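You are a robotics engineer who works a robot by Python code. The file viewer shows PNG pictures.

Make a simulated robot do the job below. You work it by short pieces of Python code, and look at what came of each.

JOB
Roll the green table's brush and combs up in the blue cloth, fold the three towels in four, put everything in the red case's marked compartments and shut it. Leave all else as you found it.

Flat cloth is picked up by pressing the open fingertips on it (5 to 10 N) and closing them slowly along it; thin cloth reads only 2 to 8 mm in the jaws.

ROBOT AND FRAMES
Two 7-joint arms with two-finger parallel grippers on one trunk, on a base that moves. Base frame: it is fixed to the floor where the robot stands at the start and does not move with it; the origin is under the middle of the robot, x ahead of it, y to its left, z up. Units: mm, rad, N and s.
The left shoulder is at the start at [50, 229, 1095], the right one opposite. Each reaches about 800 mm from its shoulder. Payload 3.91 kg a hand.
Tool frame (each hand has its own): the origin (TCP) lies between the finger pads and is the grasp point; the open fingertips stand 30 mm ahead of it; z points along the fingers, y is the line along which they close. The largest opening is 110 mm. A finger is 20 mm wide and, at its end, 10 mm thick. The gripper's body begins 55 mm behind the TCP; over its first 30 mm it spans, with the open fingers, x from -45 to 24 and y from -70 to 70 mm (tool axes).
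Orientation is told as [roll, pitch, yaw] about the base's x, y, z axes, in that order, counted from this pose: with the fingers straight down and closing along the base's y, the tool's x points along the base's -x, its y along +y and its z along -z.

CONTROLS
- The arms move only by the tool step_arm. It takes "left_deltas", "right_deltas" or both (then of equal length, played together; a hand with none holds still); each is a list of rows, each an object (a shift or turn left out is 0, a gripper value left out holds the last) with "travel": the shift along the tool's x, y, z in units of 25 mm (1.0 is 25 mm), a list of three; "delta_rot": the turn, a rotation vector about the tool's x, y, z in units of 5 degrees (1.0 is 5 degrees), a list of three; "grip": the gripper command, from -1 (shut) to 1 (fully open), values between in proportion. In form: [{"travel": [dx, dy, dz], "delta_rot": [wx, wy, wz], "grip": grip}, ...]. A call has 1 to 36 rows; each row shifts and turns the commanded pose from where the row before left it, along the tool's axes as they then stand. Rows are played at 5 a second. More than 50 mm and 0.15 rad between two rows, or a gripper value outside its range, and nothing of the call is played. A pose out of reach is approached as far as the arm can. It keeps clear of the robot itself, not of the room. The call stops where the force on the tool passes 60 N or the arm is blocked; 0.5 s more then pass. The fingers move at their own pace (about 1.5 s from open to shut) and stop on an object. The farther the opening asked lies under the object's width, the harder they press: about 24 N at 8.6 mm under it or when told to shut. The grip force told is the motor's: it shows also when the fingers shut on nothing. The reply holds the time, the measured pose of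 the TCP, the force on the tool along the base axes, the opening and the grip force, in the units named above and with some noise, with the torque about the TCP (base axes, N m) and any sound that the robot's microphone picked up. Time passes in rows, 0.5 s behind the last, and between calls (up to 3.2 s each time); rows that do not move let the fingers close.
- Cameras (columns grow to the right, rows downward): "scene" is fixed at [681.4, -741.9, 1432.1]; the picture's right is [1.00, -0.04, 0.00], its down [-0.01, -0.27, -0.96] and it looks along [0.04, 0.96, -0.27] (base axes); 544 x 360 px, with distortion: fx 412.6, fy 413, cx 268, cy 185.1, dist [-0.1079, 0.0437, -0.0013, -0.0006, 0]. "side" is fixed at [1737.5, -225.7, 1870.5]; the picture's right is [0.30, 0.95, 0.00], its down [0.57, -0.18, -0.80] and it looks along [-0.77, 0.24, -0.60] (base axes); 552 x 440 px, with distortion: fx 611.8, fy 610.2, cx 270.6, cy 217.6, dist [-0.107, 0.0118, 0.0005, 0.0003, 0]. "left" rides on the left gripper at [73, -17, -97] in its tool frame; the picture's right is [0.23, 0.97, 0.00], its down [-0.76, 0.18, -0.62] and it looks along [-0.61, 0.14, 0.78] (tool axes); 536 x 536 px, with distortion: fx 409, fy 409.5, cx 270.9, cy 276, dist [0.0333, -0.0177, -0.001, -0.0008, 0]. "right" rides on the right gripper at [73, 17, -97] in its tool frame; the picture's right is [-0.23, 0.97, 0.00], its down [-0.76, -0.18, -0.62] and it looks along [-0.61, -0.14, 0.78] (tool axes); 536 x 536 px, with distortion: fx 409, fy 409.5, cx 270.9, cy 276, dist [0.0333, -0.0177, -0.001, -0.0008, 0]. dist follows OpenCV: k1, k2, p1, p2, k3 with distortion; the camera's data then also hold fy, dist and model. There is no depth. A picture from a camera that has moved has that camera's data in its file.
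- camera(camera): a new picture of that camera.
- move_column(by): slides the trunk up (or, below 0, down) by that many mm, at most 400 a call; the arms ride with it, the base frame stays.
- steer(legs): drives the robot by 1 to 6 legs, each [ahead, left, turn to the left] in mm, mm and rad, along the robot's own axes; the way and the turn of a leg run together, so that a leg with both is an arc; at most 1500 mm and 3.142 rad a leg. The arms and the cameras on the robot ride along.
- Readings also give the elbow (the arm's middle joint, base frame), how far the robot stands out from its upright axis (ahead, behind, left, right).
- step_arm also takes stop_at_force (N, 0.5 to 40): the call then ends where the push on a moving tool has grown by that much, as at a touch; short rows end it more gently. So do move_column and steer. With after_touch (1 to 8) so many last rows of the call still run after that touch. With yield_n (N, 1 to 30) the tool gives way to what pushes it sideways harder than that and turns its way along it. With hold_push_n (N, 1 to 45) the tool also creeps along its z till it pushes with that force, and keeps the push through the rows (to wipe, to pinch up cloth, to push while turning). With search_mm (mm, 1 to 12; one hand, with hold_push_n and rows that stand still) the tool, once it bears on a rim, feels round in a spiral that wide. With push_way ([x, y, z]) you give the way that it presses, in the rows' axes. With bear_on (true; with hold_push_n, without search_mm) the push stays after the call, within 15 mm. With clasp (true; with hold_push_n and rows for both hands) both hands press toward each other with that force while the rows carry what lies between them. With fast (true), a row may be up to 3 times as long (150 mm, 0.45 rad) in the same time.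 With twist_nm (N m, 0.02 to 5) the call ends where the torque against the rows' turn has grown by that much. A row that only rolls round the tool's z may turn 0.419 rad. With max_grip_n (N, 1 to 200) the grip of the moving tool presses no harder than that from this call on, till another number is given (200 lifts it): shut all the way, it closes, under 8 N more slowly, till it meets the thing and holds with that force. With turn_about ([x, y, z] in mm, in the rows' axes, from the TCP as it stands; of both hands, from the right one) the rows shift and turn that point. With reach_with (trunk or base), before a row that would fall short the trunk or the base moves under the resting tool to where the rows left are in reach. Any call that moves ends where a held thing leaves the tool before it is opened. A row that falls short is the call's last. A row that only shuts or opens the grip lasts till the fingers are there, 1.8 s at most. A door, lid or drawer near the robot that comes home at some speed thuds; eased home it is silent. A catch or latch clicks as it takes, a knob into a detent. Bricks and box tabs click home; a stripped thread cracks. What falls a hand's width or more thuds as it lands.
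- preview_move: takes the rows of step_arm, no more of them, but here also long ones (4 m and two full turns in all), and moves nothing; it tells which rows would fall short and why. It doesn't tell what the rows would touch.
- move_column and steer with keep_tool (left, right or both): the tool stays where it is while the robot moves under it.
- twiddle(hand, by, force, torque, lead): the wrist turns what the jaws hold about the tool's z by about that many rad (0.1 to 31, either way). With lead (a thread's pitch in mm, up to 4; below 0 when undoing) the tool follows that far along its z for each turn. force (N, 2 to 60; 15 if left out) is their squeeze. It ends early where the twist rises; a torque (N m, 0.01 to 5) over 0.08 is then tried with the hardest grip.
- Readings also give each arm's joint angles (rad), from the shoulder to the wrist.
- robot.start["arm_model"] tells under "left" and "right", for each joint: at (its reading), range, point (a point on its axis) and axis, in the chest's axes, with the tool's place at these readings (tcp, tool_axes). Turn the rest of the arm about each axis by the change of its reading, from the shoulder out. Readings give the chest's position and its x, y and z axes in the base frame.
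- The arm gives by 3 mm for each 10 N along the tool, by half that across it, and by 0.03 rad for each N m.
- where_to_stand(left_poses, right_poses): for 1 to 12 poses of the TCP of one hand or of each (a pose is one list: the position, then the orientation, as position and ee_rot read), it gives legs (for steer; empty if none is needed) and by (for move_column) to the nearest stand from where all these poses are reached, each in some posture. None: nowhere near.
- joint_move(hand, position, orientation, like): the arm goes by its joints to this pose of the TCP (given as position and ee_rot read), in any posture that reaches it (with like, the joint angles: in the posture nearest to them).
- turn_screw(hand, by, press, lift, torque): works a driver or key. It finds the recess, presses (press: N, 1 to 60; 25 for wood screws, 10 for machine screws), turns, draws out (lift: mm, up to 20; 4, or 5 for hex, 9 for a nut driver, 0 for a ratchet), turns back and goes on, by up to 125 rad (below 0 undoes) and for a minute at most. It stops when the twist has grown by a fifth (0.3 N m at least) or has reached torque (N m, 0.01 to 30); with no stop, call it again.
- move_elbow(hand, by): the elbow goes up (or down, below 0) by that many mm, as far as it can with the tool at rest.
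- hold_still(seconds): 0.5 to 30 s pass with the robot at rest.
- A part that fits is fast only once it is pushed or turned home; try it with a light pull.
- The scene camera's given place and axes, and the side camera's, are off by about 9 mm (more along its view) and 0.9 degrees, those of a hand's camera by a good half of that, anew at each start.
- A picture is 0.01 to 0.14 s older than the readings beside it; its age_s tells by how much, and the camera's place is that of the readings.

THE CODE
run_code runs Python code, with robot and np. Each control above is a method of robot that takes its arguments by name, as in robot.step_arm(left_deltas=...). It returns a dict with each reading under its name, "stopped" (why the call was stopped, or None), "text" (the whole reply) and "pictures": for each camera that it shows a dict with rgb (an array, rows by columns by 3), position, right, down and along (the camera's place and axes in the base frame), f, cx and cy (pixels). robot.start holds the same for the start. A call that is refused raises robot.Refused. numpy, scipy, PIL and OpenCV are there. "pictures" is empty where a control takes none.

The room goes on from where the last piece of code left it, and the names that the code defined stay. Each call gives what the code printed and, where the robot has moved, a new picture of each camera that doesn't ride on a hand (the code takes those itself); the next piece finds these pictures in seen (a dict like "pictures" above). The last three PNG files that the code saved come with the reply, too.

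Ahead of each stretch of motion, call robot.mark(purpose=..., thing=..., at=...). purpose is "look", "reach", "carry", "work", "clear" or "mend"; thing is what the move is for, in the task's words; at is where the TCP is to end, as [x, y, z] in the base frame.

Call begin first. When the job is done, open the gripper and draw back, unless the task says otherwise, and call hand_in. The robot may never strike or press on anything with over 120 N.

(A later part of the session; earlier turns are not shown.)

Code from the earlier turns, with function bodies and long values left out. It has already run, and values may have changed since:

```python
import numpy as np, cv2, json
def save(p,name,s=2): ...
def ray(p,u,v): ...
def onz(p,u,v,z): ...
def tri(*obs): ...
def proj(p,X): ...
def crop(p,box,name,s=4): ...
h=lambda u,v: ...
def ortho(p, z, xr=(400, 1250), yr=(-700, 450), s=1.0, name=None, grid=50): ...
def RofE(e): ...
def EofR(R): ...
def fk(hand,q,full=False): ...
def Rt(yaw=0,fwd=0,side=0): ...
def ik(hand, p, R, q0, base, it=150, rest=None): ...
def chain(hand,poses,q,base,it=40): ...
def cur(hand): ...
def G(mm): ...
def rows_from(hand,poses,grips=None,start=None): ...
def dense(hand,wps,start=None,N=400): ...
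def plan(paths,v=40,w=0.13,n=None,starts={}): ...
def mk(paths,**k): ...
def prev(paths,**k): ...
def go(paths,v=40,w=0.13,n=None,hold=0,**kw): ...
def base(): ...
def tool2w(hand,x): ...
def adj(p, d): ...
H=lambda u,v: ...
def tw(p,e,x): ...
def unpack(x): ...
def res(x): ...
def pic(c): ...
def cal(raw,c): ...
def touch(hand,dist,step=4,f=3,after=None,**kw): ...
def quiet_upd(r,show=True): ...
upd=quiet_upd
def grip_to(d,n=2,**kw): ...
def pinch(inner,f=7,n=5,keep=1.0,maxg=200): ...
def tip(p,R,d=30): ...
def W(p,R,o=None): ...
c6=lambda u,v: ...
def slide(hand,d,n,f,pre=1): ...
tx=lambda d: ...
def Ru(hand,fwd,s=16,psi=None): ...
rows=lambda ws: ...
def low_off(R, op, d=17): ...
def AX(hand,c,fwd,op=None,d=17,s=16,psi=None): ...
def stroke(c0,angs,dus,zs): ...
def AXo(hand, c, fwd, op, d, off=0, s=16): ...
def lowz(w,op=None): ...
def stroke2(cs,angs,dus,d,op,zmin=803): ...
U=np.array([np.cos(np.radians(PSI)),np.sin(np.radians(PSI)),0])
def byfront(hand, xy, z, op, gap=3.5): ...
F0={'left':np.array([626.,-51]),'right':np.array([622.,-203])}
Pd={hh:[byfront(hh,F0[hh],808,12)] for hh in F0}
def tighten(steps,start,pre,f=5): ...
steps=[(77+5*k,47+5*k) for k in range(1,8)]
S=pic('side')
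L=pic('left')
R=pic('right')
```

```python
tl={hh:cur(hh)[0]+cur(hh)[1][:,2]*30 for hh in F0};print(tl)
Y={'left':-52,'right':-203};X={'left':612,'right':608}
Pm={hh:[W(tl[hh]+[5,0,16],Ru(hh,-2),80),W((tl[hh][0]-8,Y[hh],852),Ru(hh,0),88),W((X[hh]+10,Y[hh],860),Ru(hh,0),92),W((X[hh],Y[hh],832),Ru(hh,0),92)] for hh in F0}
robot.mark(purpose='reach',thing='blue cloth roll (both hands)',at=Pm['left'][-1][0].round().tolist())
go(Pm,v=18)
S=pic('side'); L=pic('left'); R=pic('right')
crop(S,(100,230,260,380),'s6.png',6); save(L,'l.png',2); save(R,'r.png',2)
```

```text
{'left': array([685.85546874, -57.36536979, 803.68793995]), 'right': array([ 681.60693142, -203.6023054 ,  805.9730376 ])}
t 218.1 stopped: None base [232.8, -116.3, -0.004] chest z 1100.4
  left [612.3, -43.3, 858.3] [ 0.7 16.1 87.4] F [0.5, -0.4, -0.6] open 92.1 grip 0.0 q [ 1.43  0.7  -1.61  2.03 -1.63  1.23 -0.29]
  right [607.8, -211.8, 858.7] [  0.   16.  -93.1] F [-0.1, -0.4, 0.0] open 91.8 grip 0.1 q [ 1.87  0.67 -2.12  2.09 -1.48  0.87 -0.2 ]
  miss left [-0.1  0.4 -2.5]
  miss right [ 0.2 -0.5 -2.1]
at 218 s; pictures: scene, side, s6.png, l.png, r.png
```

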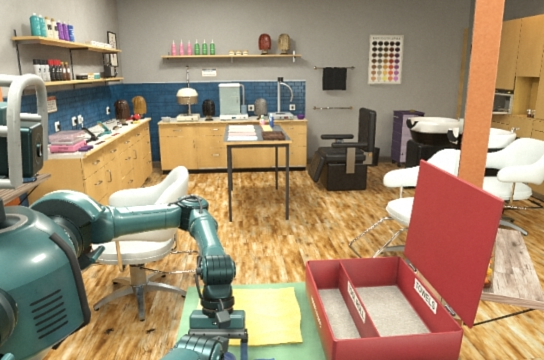

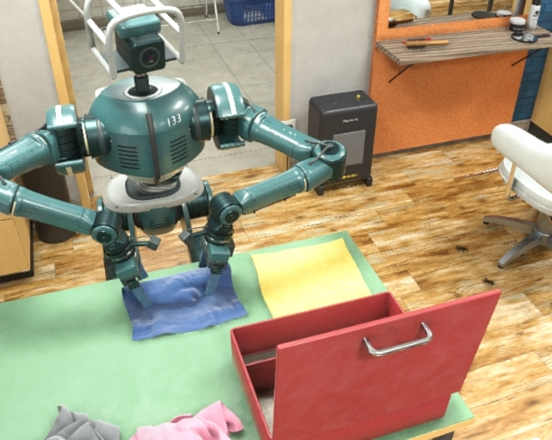

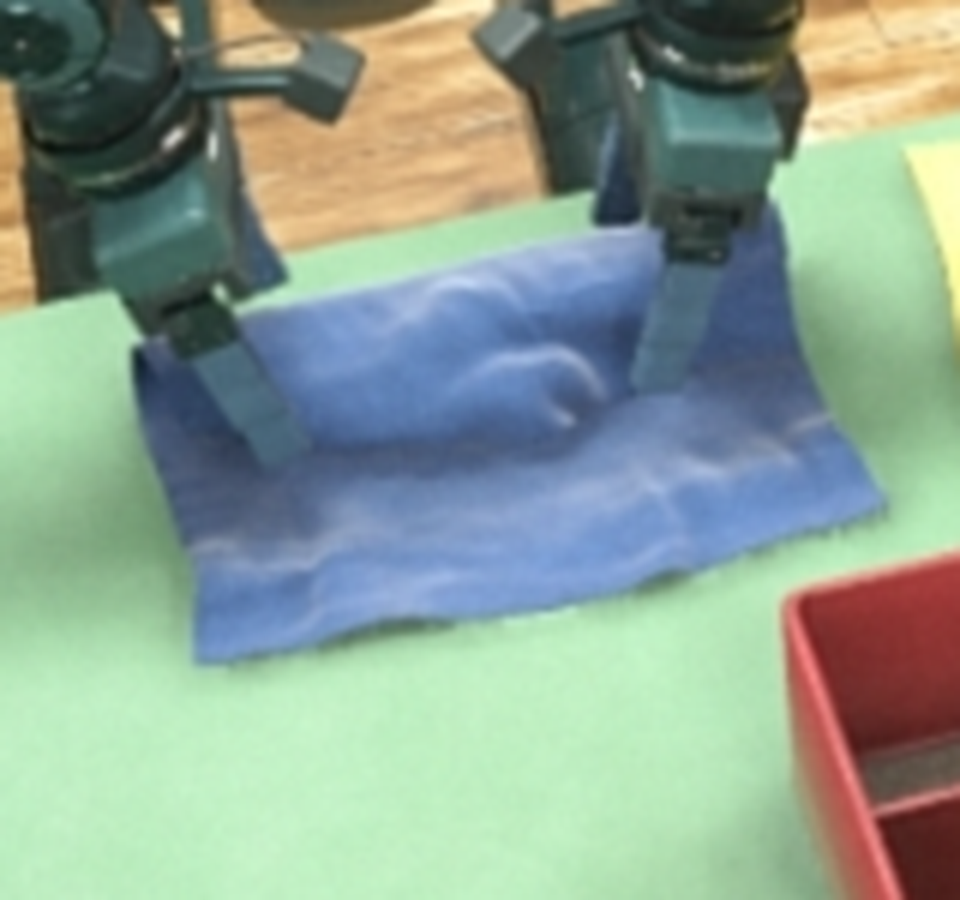

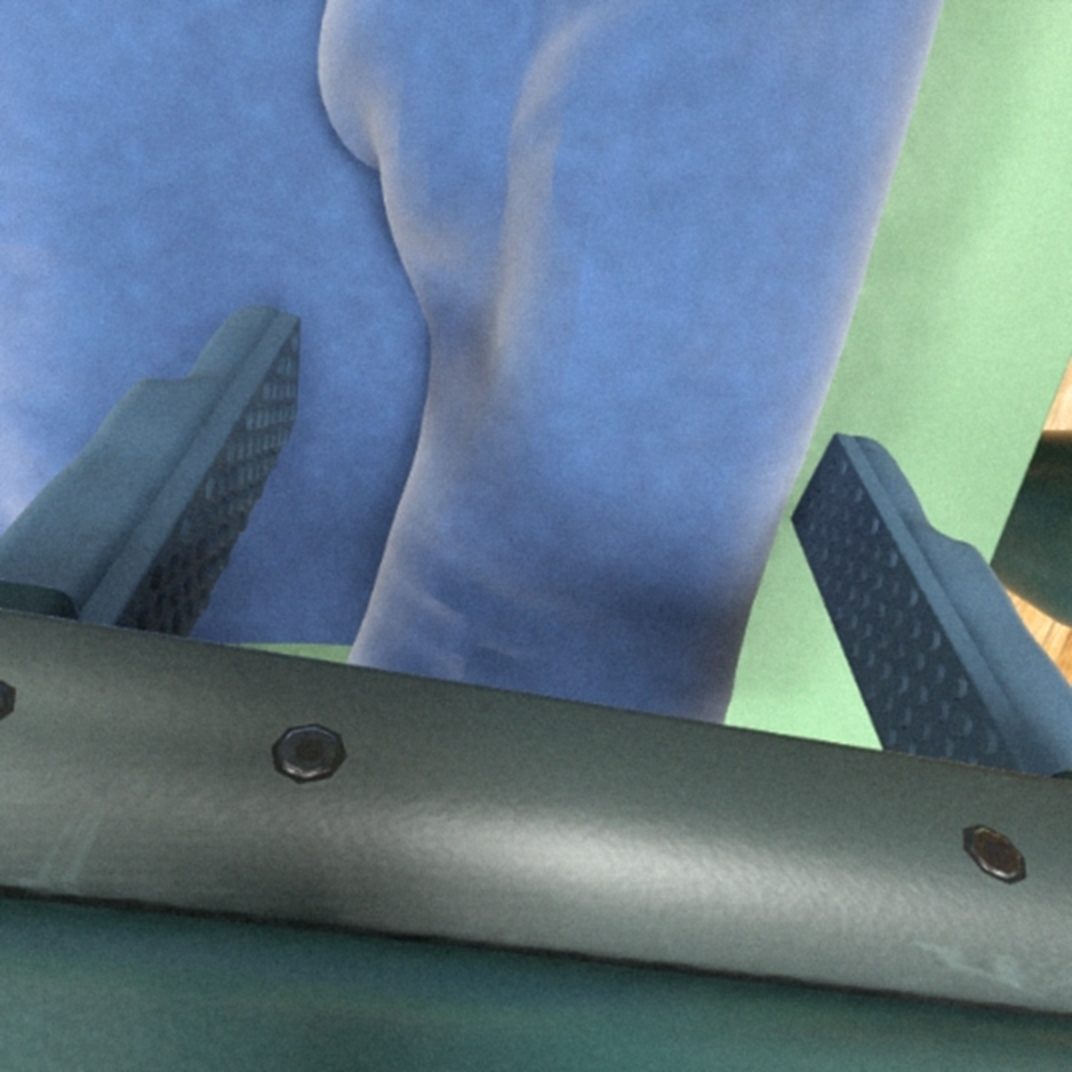

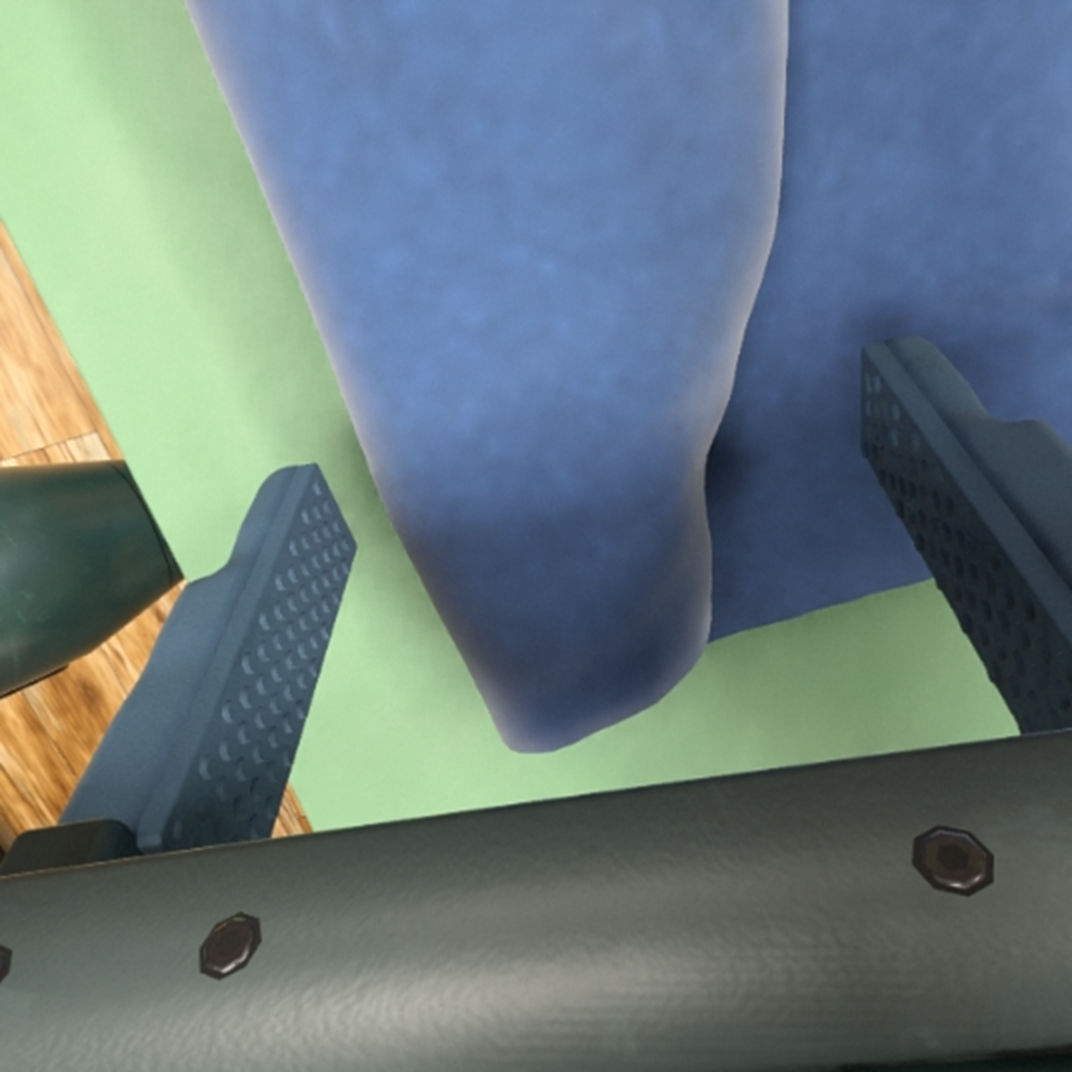

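```python
print('L rear',[onz(L,*h(u,v),826).round().tolist() for u,v in[(940,5),(850,320),(790,500),(728,715)]])
print('L front',[onz(L,*h(u,v),813).round().tolist() for u,v in[(320,60),(385,200),(430,340),(405,490),(352,660)]])
print('R rear',[onz(R,*h(u,v),824).round().tolist() for u,v in[(188,5),(330,350),(400,530),(505,745)]])
print('R front',[onz(R,*h(u,v),813).round().tolist() for u,v in[(788,5),(775,240),(706,460),(710,640)]])
print('tail',[onz(S,*c6(u,v),802).round().tolist() for u,v in[(197,662),(480,617),(883,505)]])
```

```text
L rear [[566.0, -123.0, 826.0], [565.0, -77.0, 826.0], [566.0, -43.0, 826.0], [565.0, 5.0, 826.0]]
L front [[659.0, -100.0, 813.0], [647.0, -81.0, 813.0], [637.0, -59.0, 813.0], [638.0, -30.0, 813.0], [645.0, 10.0, 813.0]]
R rear [[567.0, -123.0, 824.0], [569.0, -175.0, 824.0], [569.0, -210.0, 824.0], [575.0, -262.0, 824.0]]
R front [[655.0, -147.0, 813.0], [648.0, -180.0, 813.0], [628.0, -215.0, 813.0], [621.0, -254.0, 813.0]]
tail [[736.0, -258.0, 802.0], [745.0, -149.0, 802.0], [733.0, 17.0, 802.0]]
at 218 s; pictures: none, as the robot has not moved
```

```python
Z={'left':805.5,'right':807.5}
Pm={hh:[W((604,Y[hh],Z[hh]),Ru(hh,0),86)] for hh in F0}
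robot.mark(purpose='work',thing='grip the blue cloth roll',at=Pm['left'][-1][0].round().tolist())
go(Pm,n=4)
Pm={'left':[W((591,Y['left'],Z['left']),Ru('left',0),0)],'right':[W((592,Y['right'],Z['right']),Ru('right',0),0)]}
go(Pm,n=9,hold=6,max_grip_n=13)
S=pic('side'); L=pic('left'); R=pic('right')
crop(S,(100,230,260,380),'s6.png',6); save(L,'l.png',2); save(R,'r.png',2)
```

```text
t 219.3 stopped: None base [232.8, -116.3, -0.004] chest z 1100.4
  left [605.1, -44.1, 833.7] [ 0.2 15.6 87.3] F [0.5, -0.4, -0.4] open 86.2 grip 0.0 q [ 1.39  0.7  -1.65  2.05 -1.71  1.2  -0.27]
  right [604.6, -211.6, 836.2] [  0.1  16.  -93.1] F [-0.2, -0.5, -0.2] open 85.7 grip 0.0 q [ 1.82  0.66 -2.15  2.09 -1.55  0.83 -0.17]
  miss left [ 0.7 -0.4 -0.6]
  miss right [ 1.  -0.3 -0.1]
t 222.4 stopped: None base [232.8, -116.3, -0.004] chest z 1100.4
  left [592.1, -43.6, 835.1] [-0.5 16.  87.5] F [3.1, -0.3, -0.5] open 38.6 grip 12.2 q [ 1.38  0.72 -1.65  2.1  -1.74  1.19 -0.22]
  right [590.3, -211.1, 836.1] [ -0.4  16.  -92.8] F [-3.0, -0.4, 0.4] open 24.9 grip 11.0 q [ 1.82  0.66 -2.15  2.13 -1.58  0.83 -0.13]
  extra {'left_mean force': [1.94, -0.3, -0.26], 'right_mean force': [-1.64, -0.57, 0.29]}
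  miss left [0.7 0.1 0.8]
  miss right [-1.3  0.2 -0.2]
at 222 s; pictures: scene, side, s6.png, l.png, r.png
```

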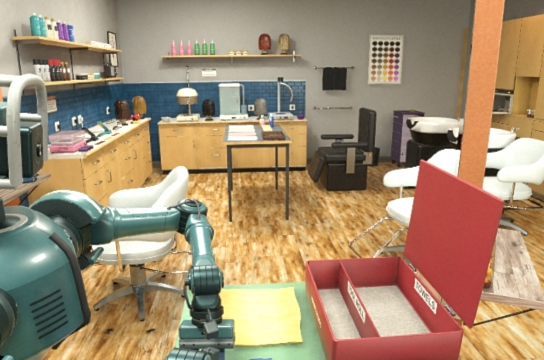

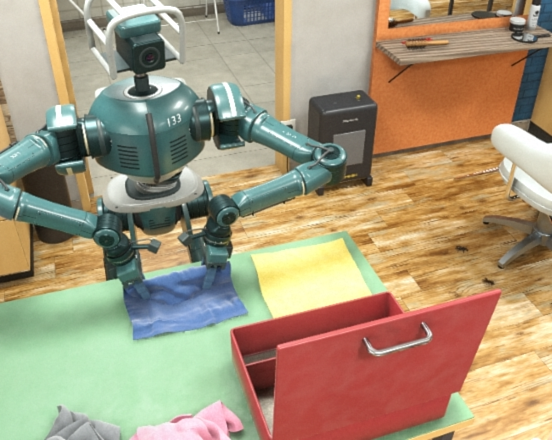

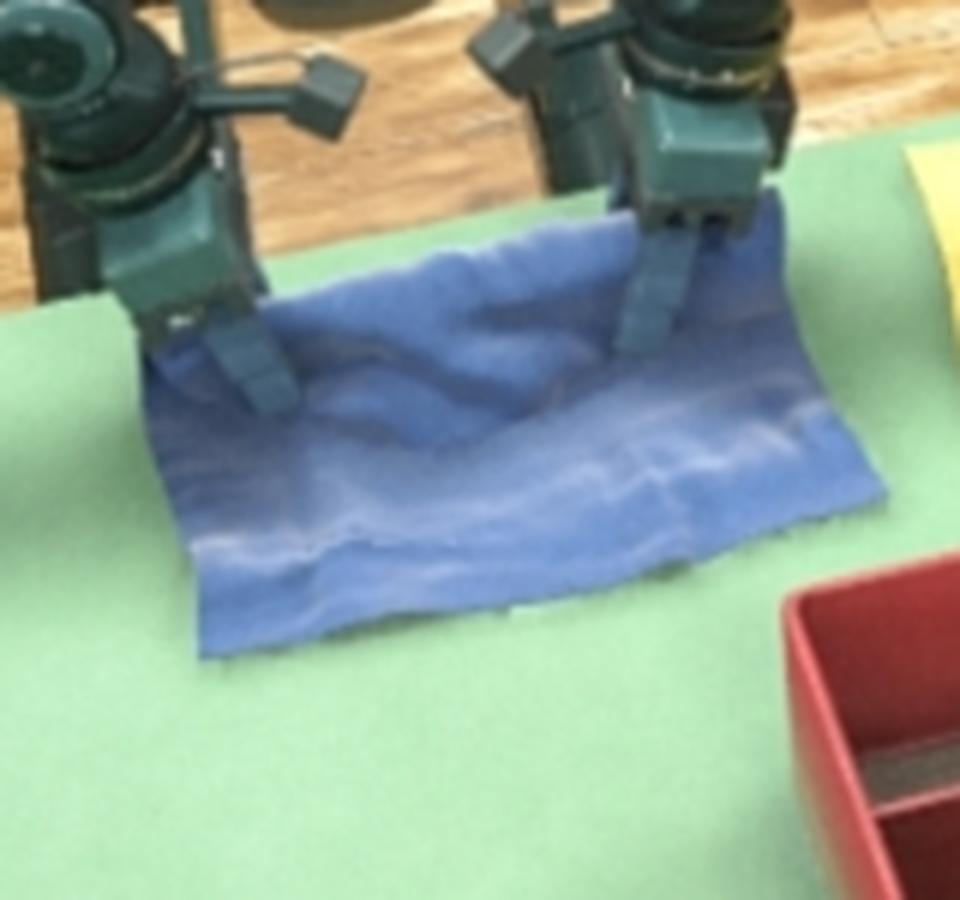

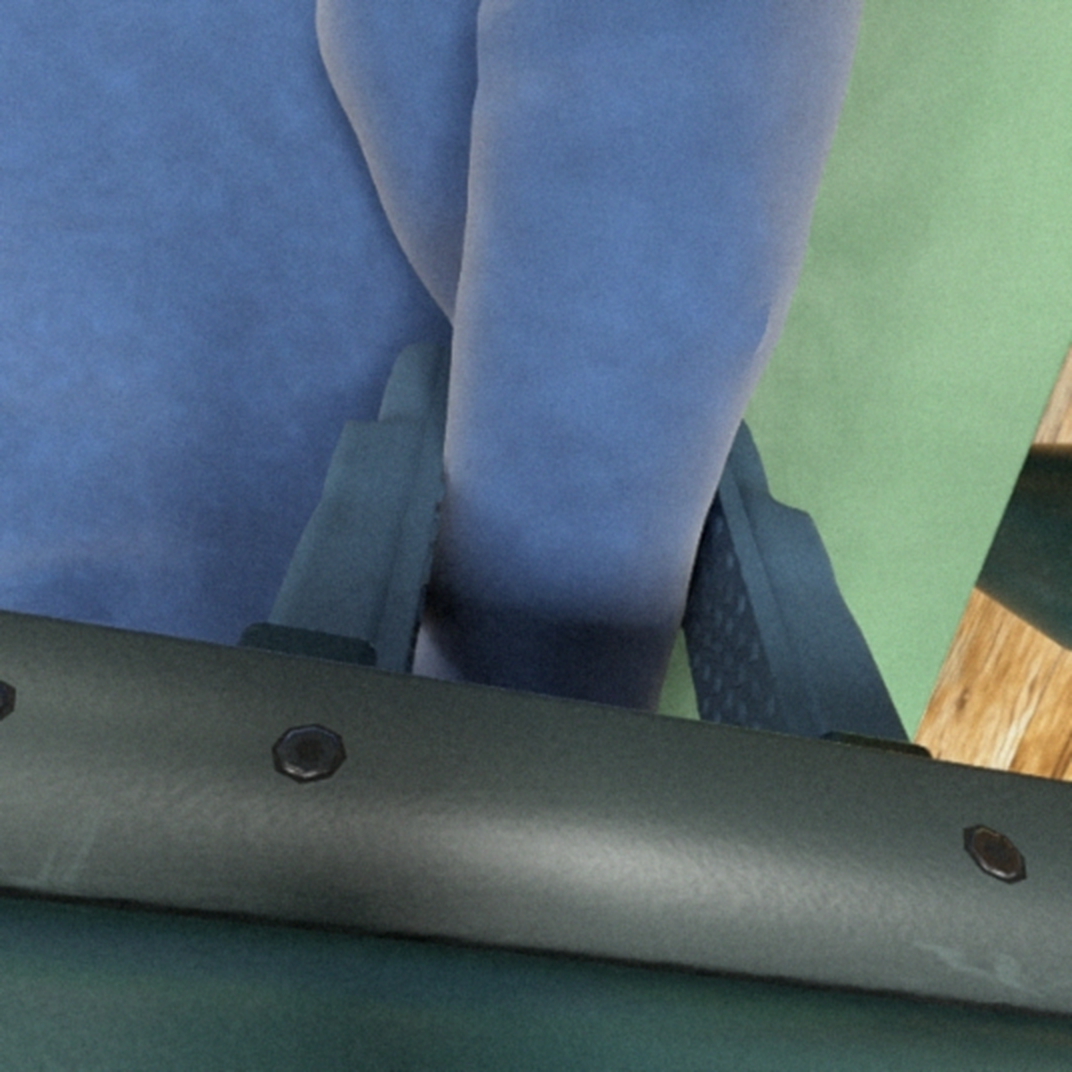

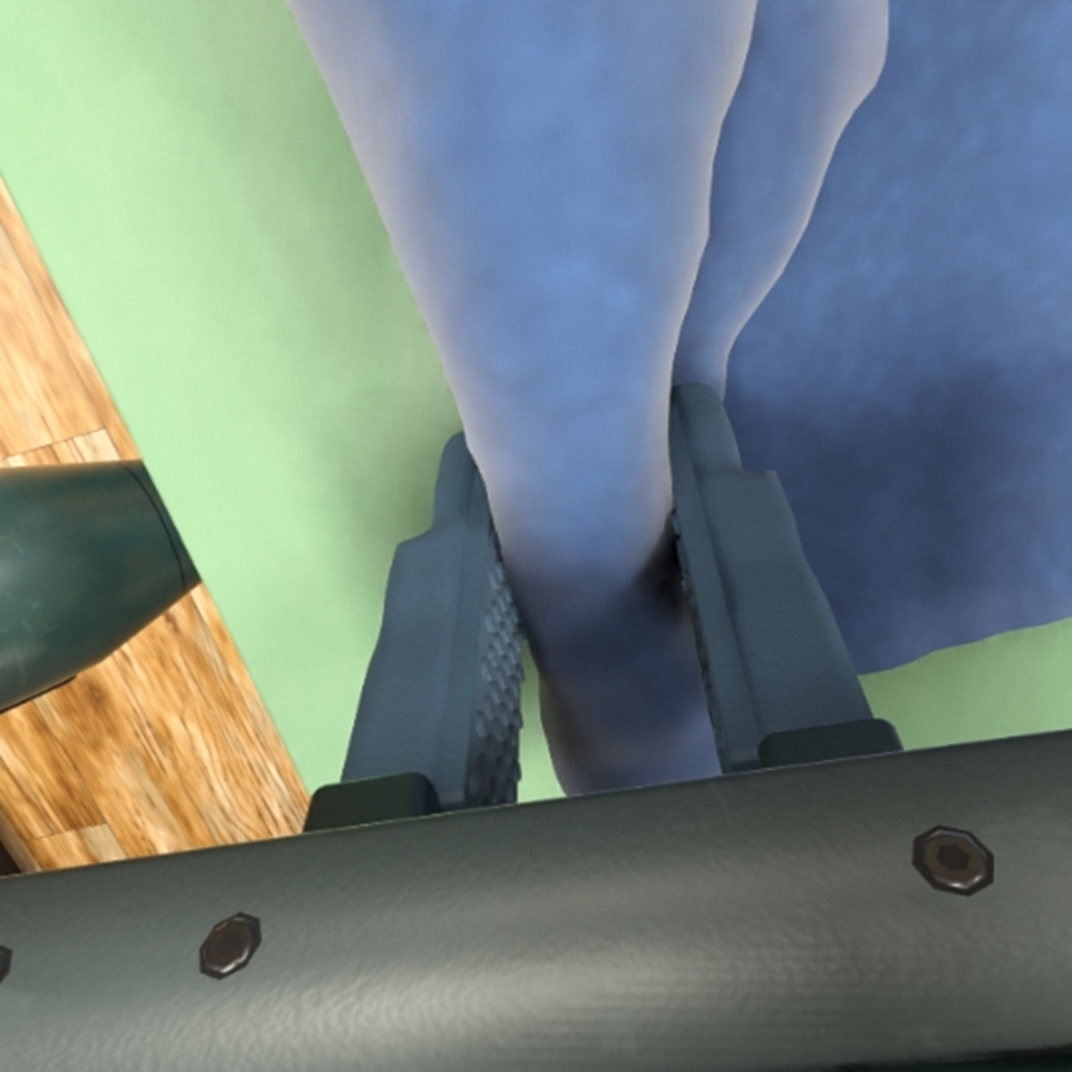

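```python
PSI=-0.7;U=np.array([np.cos(np.radians(PSI)),np.sin(np.radians(PSI)),0])
cB={hh:cur(hh)[0]+cur(hh)[1][:,2]*10 for hh in('left','right')};print(cB)
P4=stroke2(cB,[-14,-28,-43,-58],[2,5,7,8],20,38.6,zmin=803.5)
print([lowz(w,38.6) for w in P4['left']],[lowz(w,25) for w in P4['right']])
robot.mark(purpose='work',thing='roll the brush and combs up in the blue cloth',at=P4['left'][-1][0].round().tolist())
go(P4,w=0.11)
S=pic('side'); L=pic('left'); R=pic('right')
crop(S,(100,230,260,380),'s6.png',6); save(L,'l.png',2); save(R,'r.png',2)
```

```text
{'left': array([592.06934327, -46.35513271, 825.4870762 ]), 'right': array([ 590.36277747, -208.34594882,  826.48692239])}
[np.float64(803.5), np.float64(803.5), np.float64(803.5), np.float64(803.5)] [np.float64(805.1), np.float64(806.7), np.float64(808.1), np.float64(809.3)]
t 224.9 stopped: None base [232.8, -116.3, -0.004] chest z 1099.9
  left [608.4, -44.0, 844.9] [ 59.2   8.  102.3] F [1.1, -2.2, -3.6] open 38.6 grip 12.1 q [ 1.26  0.41 -1.58  1.24 -0.85  1.79 -0.56]
  right [607.4, -211.0, 845.0] [ -59.2    8.9 -104.4] F [-0.6, -1.5, 1.3] open 24.4 grip 11.5 q [ 1.48  0.43 -1.97  1.28 -0.59  1.64 -0.74]
  miss left [ 0.1 -0.2 -0.2]
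  miss right [ 0.9  0.3 -0.1]
at 225 s; pictures: scene, side, s6.png, l.png, r.png
```

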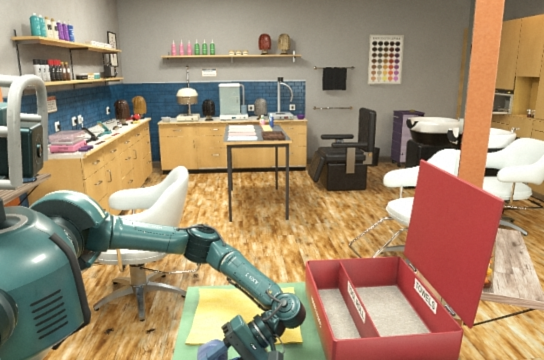

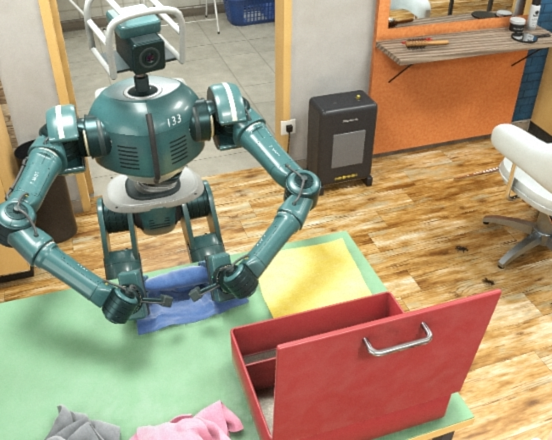

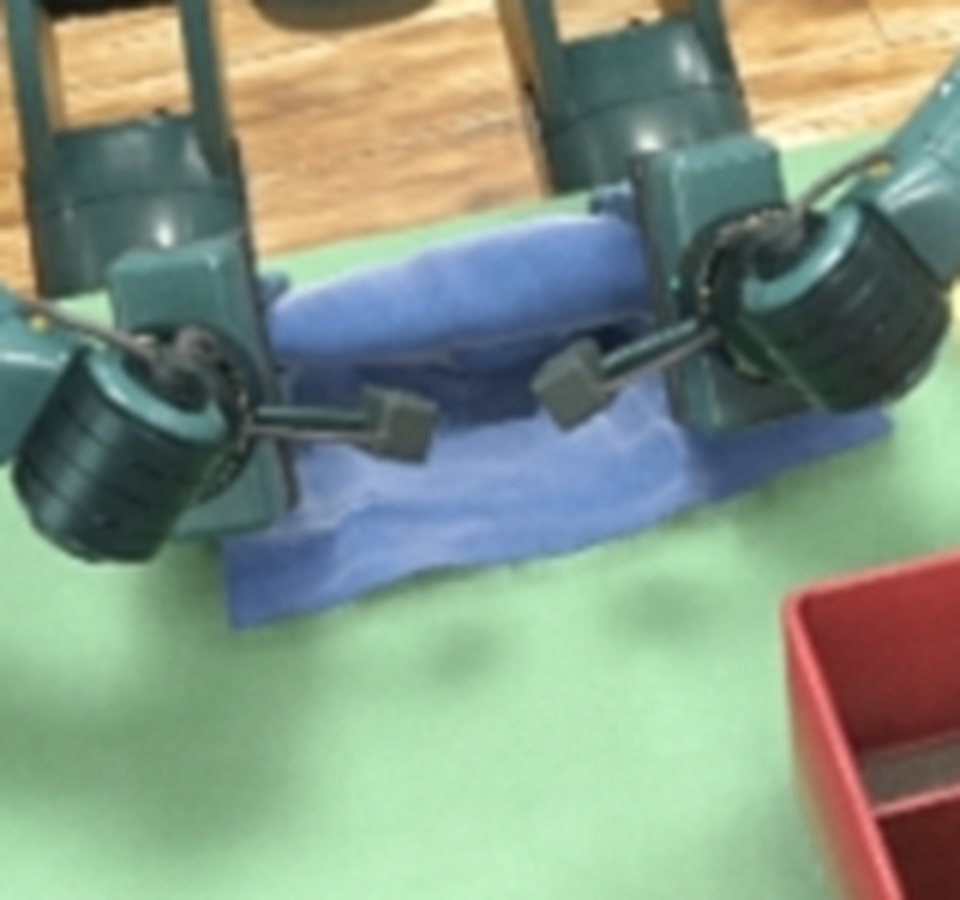

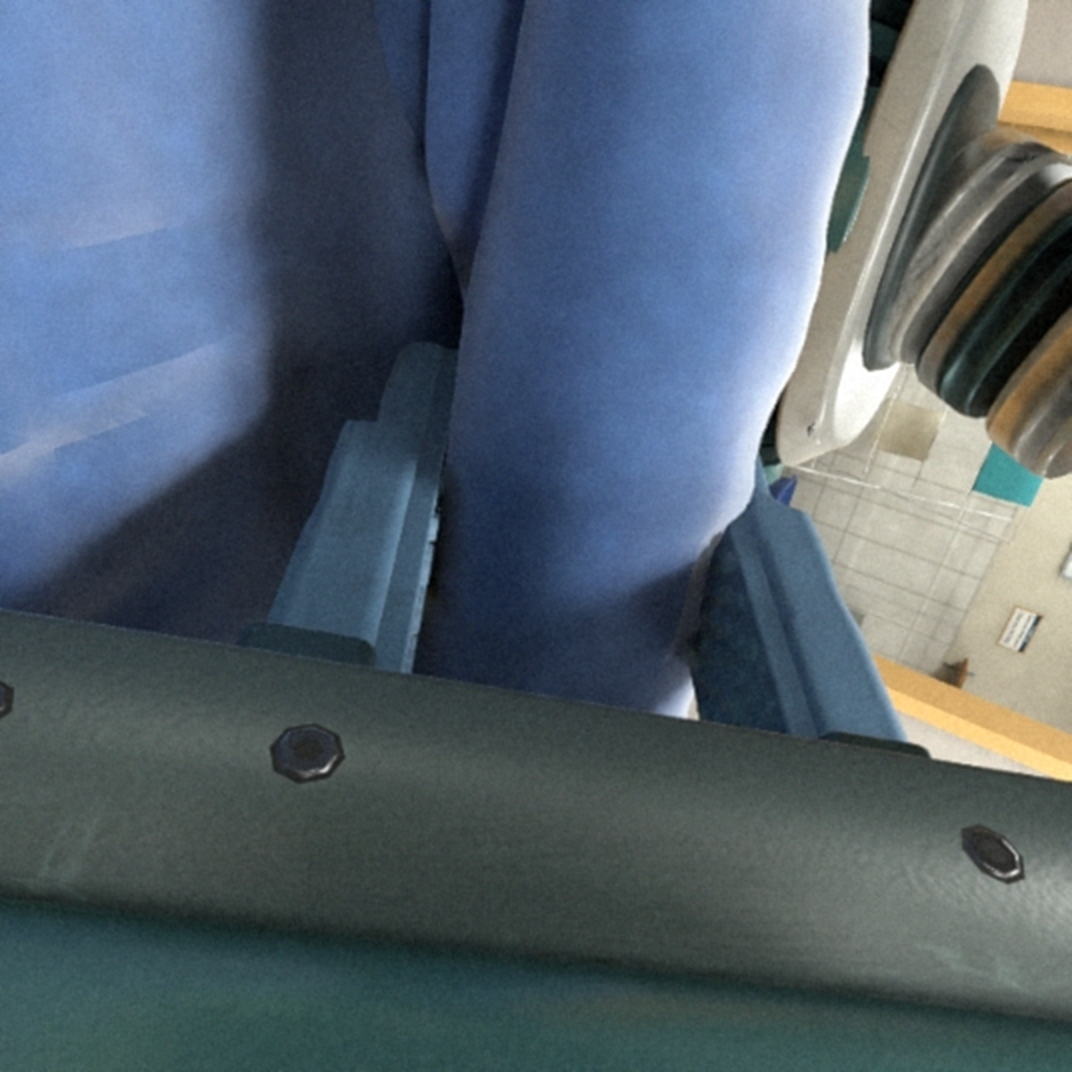

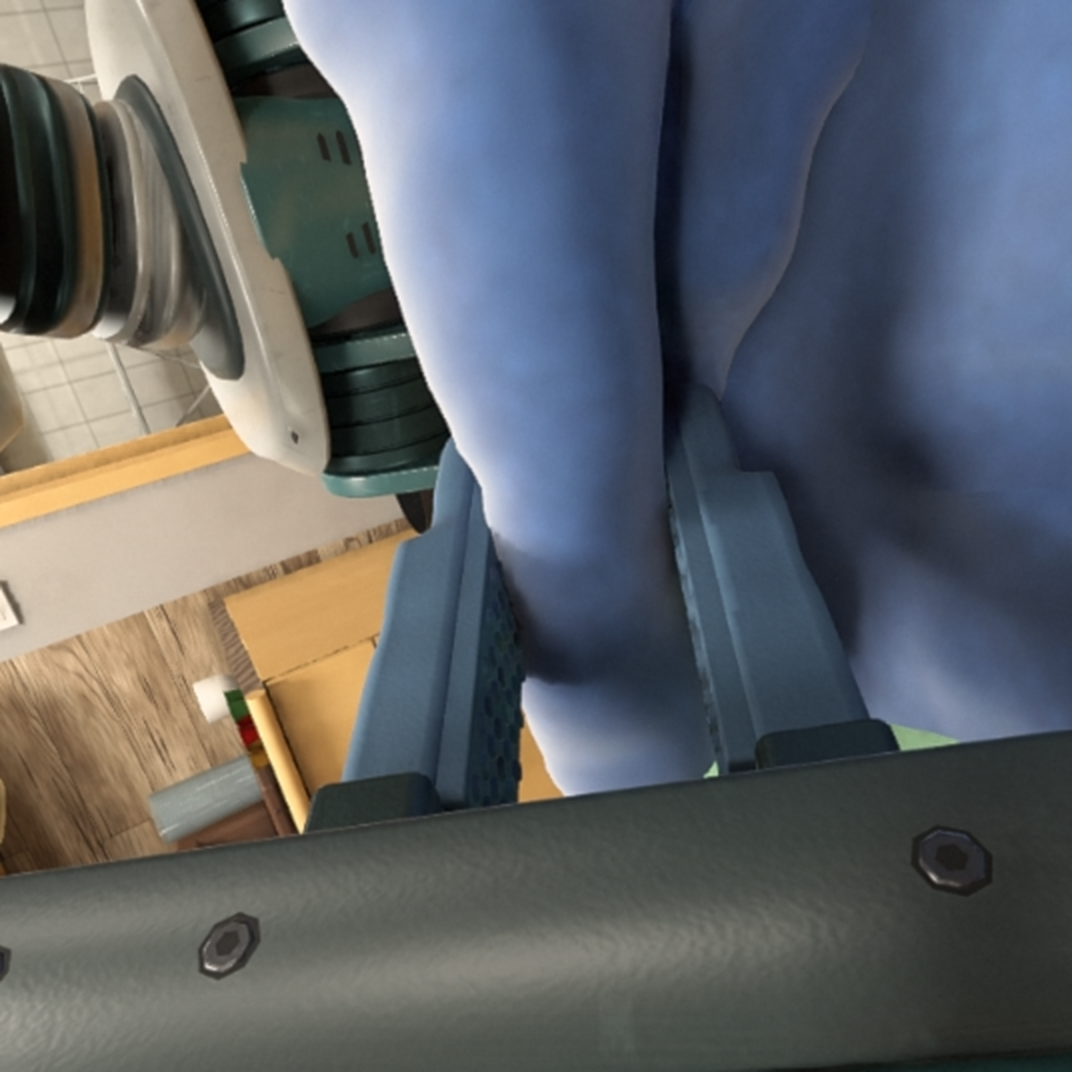

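```python
print('tail',[onz(S,*c6(u,v),802).round().tolist() for u,v in[(232,628),(520,563),(890,425)]])
c4={hh:cur(hh)[0]+cur(hh)[1][:,2]*10 for hh in('left','right')};print(c4)
c=c4['left']
Pl=[AXo('left',c,-57,58,16,-9),AXo('left',c,-44,94,-8,-10),AXo('left',c,0,100,-6,0),AXo('left',c,22,98,1,0),AXo('left',c,34,90,4,1)]
print([lowz(w) for w in Pl])
robot.mark(purpose='reach',thing='blue cloth roll (next grip, left hand)',at=Pl[-1][0].round().tolist())
go({'left':Pl},v=12,w=0.13,max_grip_n=200)
S=pic('side'); L=pic('left'); R=pic('right')
crop(S,(100,230,260,380),'s6.png',6); save(L,'l.png',2); save(R,'r.png',2)
```

```text
tail [[722.0, -242.0, 802.0], [721.0, -128.0, 802.0], [690.0, 32.0, 802.0]]
{'left': array([600.15349606, -46.51906401, 839.83546751]), 'right': array([ 599.27773029, -208.0991986 ,  839.93896394])}
[np.float64(804.8), np.float64(810.7), np.float64(842.8), np.float64(814.3), np.float64(804.2)]
t 228.4 stopped: None base [232.8, -116.3, -0.004] chest z 1100.0
  left [585.8, -39.1, 860.9] [-35.5  13.9  79.8] F [0.8, 0.6, -1.0] open 89.6 grip 0.1 q [ 1.37  0.78 -1.78  2.47 -2.58  1.28  0.19]
  right [607.3, -211.1, 844.6] [ -58.8    8.6 -104.4] F [-0.1, -0.5, -0.7] open 24.4 grip 11.5 q [ 1.49  0.43 -1.97  1.29 -0.59  1.64 -0.74]
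  miss left [-1.3  0.1 -0.2]
at 228 s; pictures: scene, side, s6.png, l.png, r.png
```

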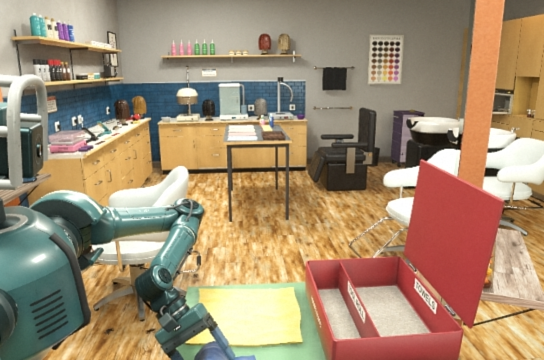

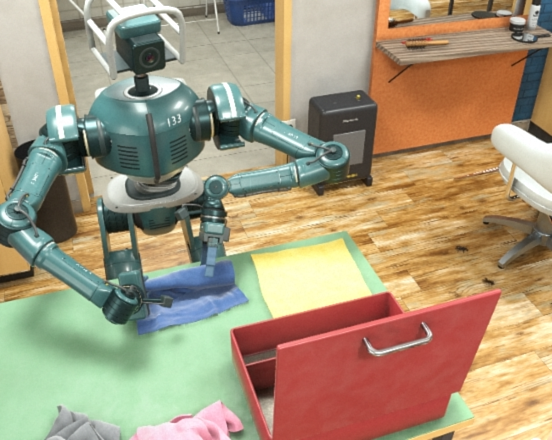

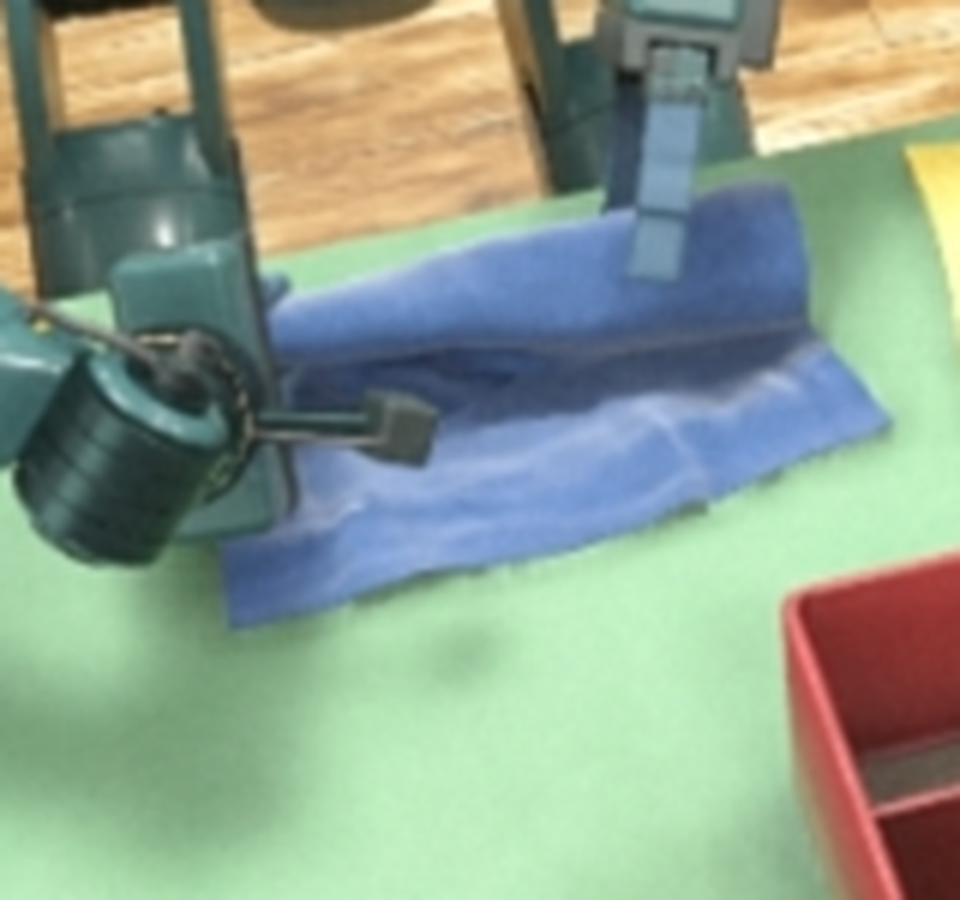

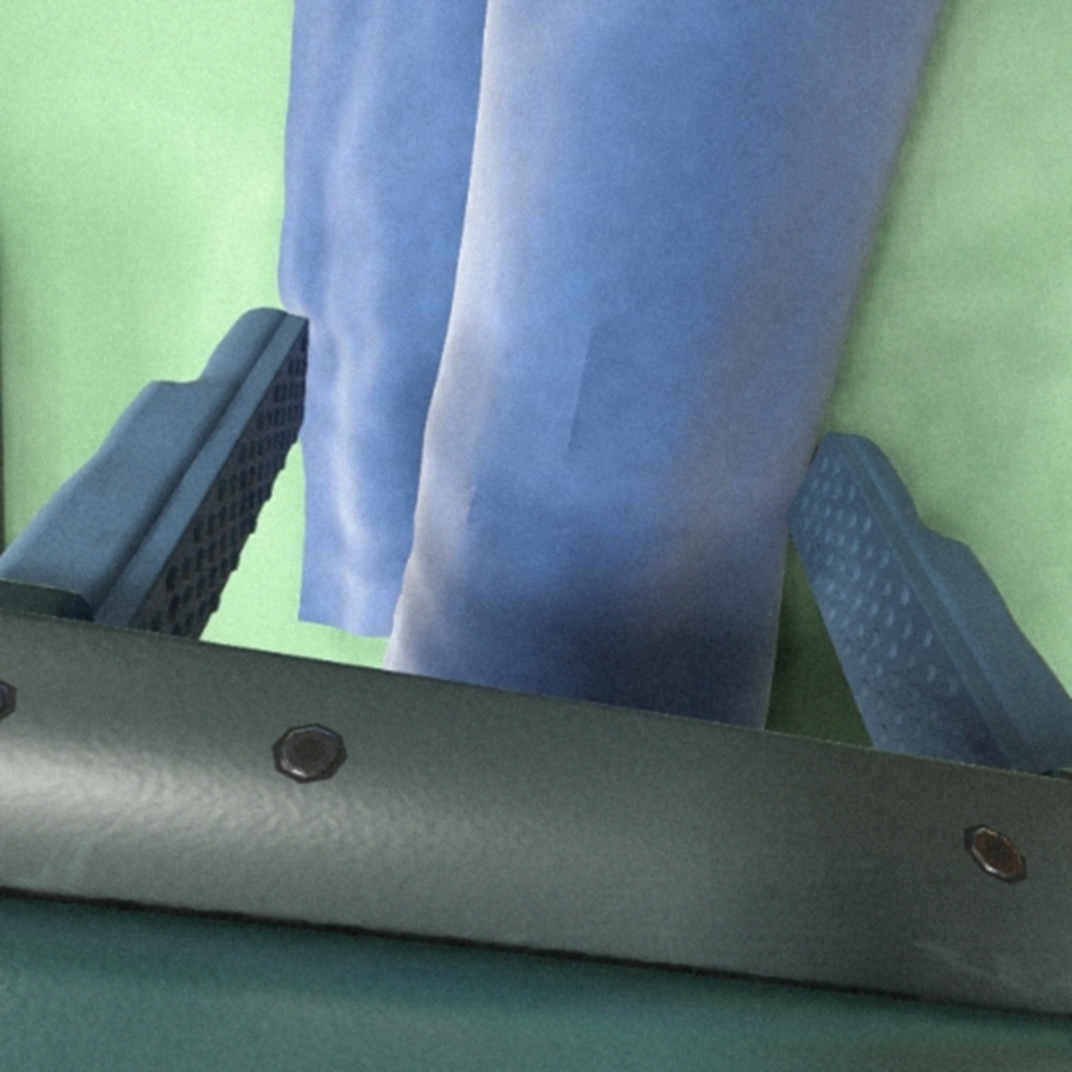

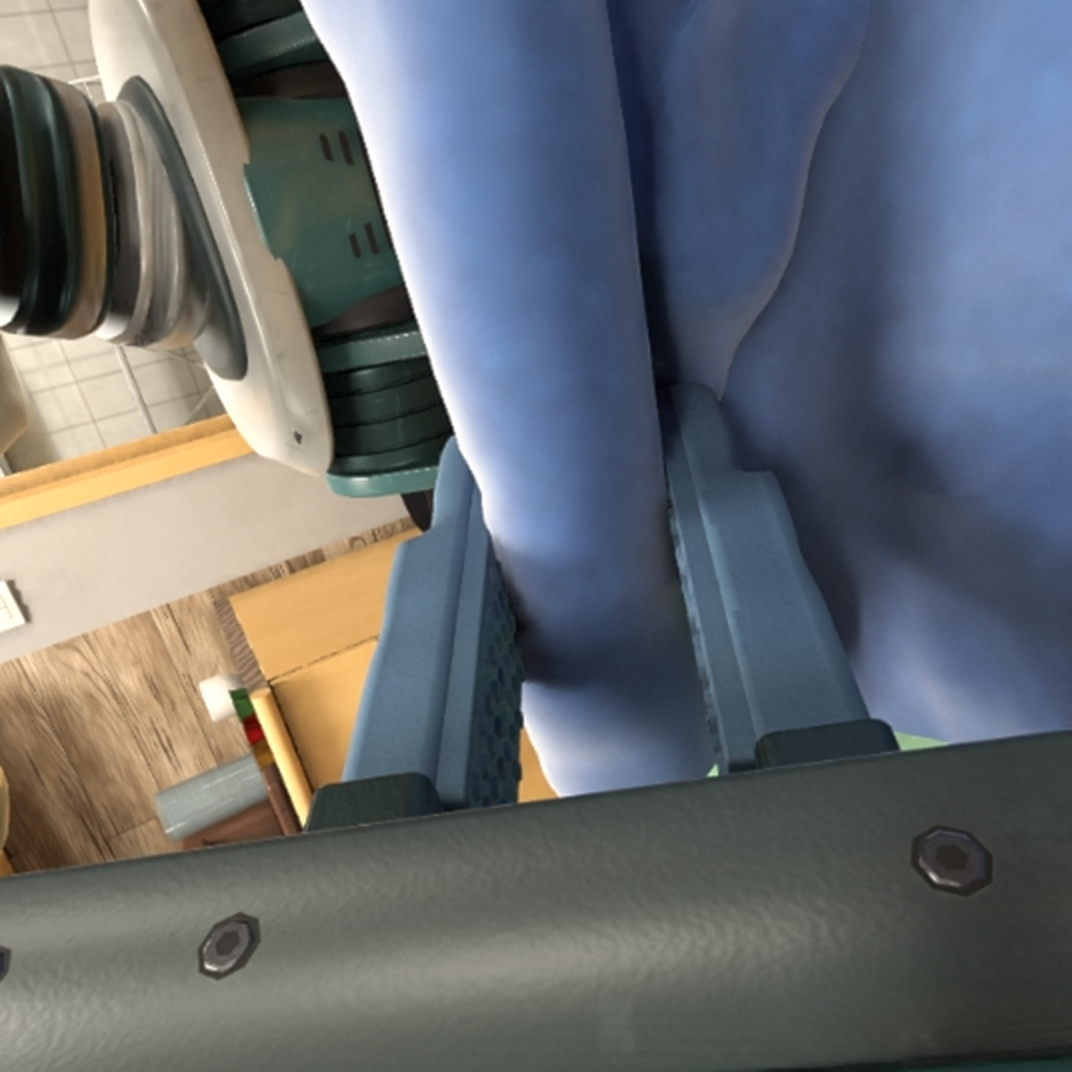

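```python
def circ(obs,guess=(600,835)):
    A=[];b=[]
    for p,u,v in obs:
        o,d=ray(p,u,v);o=o[[0,2]];d=d[[0,2]]/np.linalg.norm(d[[0,2]]);n=np.array([-d[1],d[0]])
        if n@(np.array(guess)-o)<0:n=-n
        A.append([n[0],n[1],-1]);b.append(n@o)
    x=np.linalg.lstsq(np.array(A),np.array(b),rcond=None)[0];return x.round(1),(np.array(A)@x-b).round(1)
print(circ([(S,*c6(630,212)),(S,*c6(650,340)),(L,*h(428,410))]))
print(onz(L,*h(805,470),812).round())
```

```text
(array([602.3, 830.9,  27.1]), array([-0.,  0., -0.]))
[565. -48. 812.]
at 228 s; pictures: none, as the robot has not moved
```

```python
c=np.array([599,-46.5,836.5])
Pc=[AXo('left',c,34,0,4,1),AXo('left',c,34,0,9,0),AXo('left',c,34,0,14,-2)]
print([lowz(w,o) for w,o in zip(Pc,(78,62,46))])
robot.mark(purpose='work',thing='grip the blue cloth roll',at=Pc[-1][0].round().tolist())
go({'left':Pc},n=10,hold=3,max_grip_n=14)
S=pic('side'); L=pic('left')
crop(S,(100,230,260,380),'s6.png',6); save(L,'l.png',2)
```

```text
[np.float64(804.2), np.float64(804.1), np.float64(803.5)]
t 231.1 stopped: None base [232.8, -116.3, -0.004] chest z 1100.0
  left [589.7, -42.0, 848.8] [-34.8  13.   80.6] F [0.5, 1.1, 0.3] open 38.6 grip 13.8 q [ 1.35  0.75 -1.79  2.43 -2.6   1.29  0.2 ]
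  right [607.3, -211.2, 844.1] [ -58.6    8.4 -104.6] F [0.0, -0.9, -1.9] open 24.4 grip 12.0 q [ 1.49  0.43 -1.97  1.29 -0.59  1.63 -0.73]
  extra {'left_mean force': [0.51, 1.04, 0.25], 'right_mean force': [0.0, -0.88, -1.73]}
  miss left [ 0.9 -0.   0.7]
at 231 s; pictures: scene, side, s6.png, l.png
```

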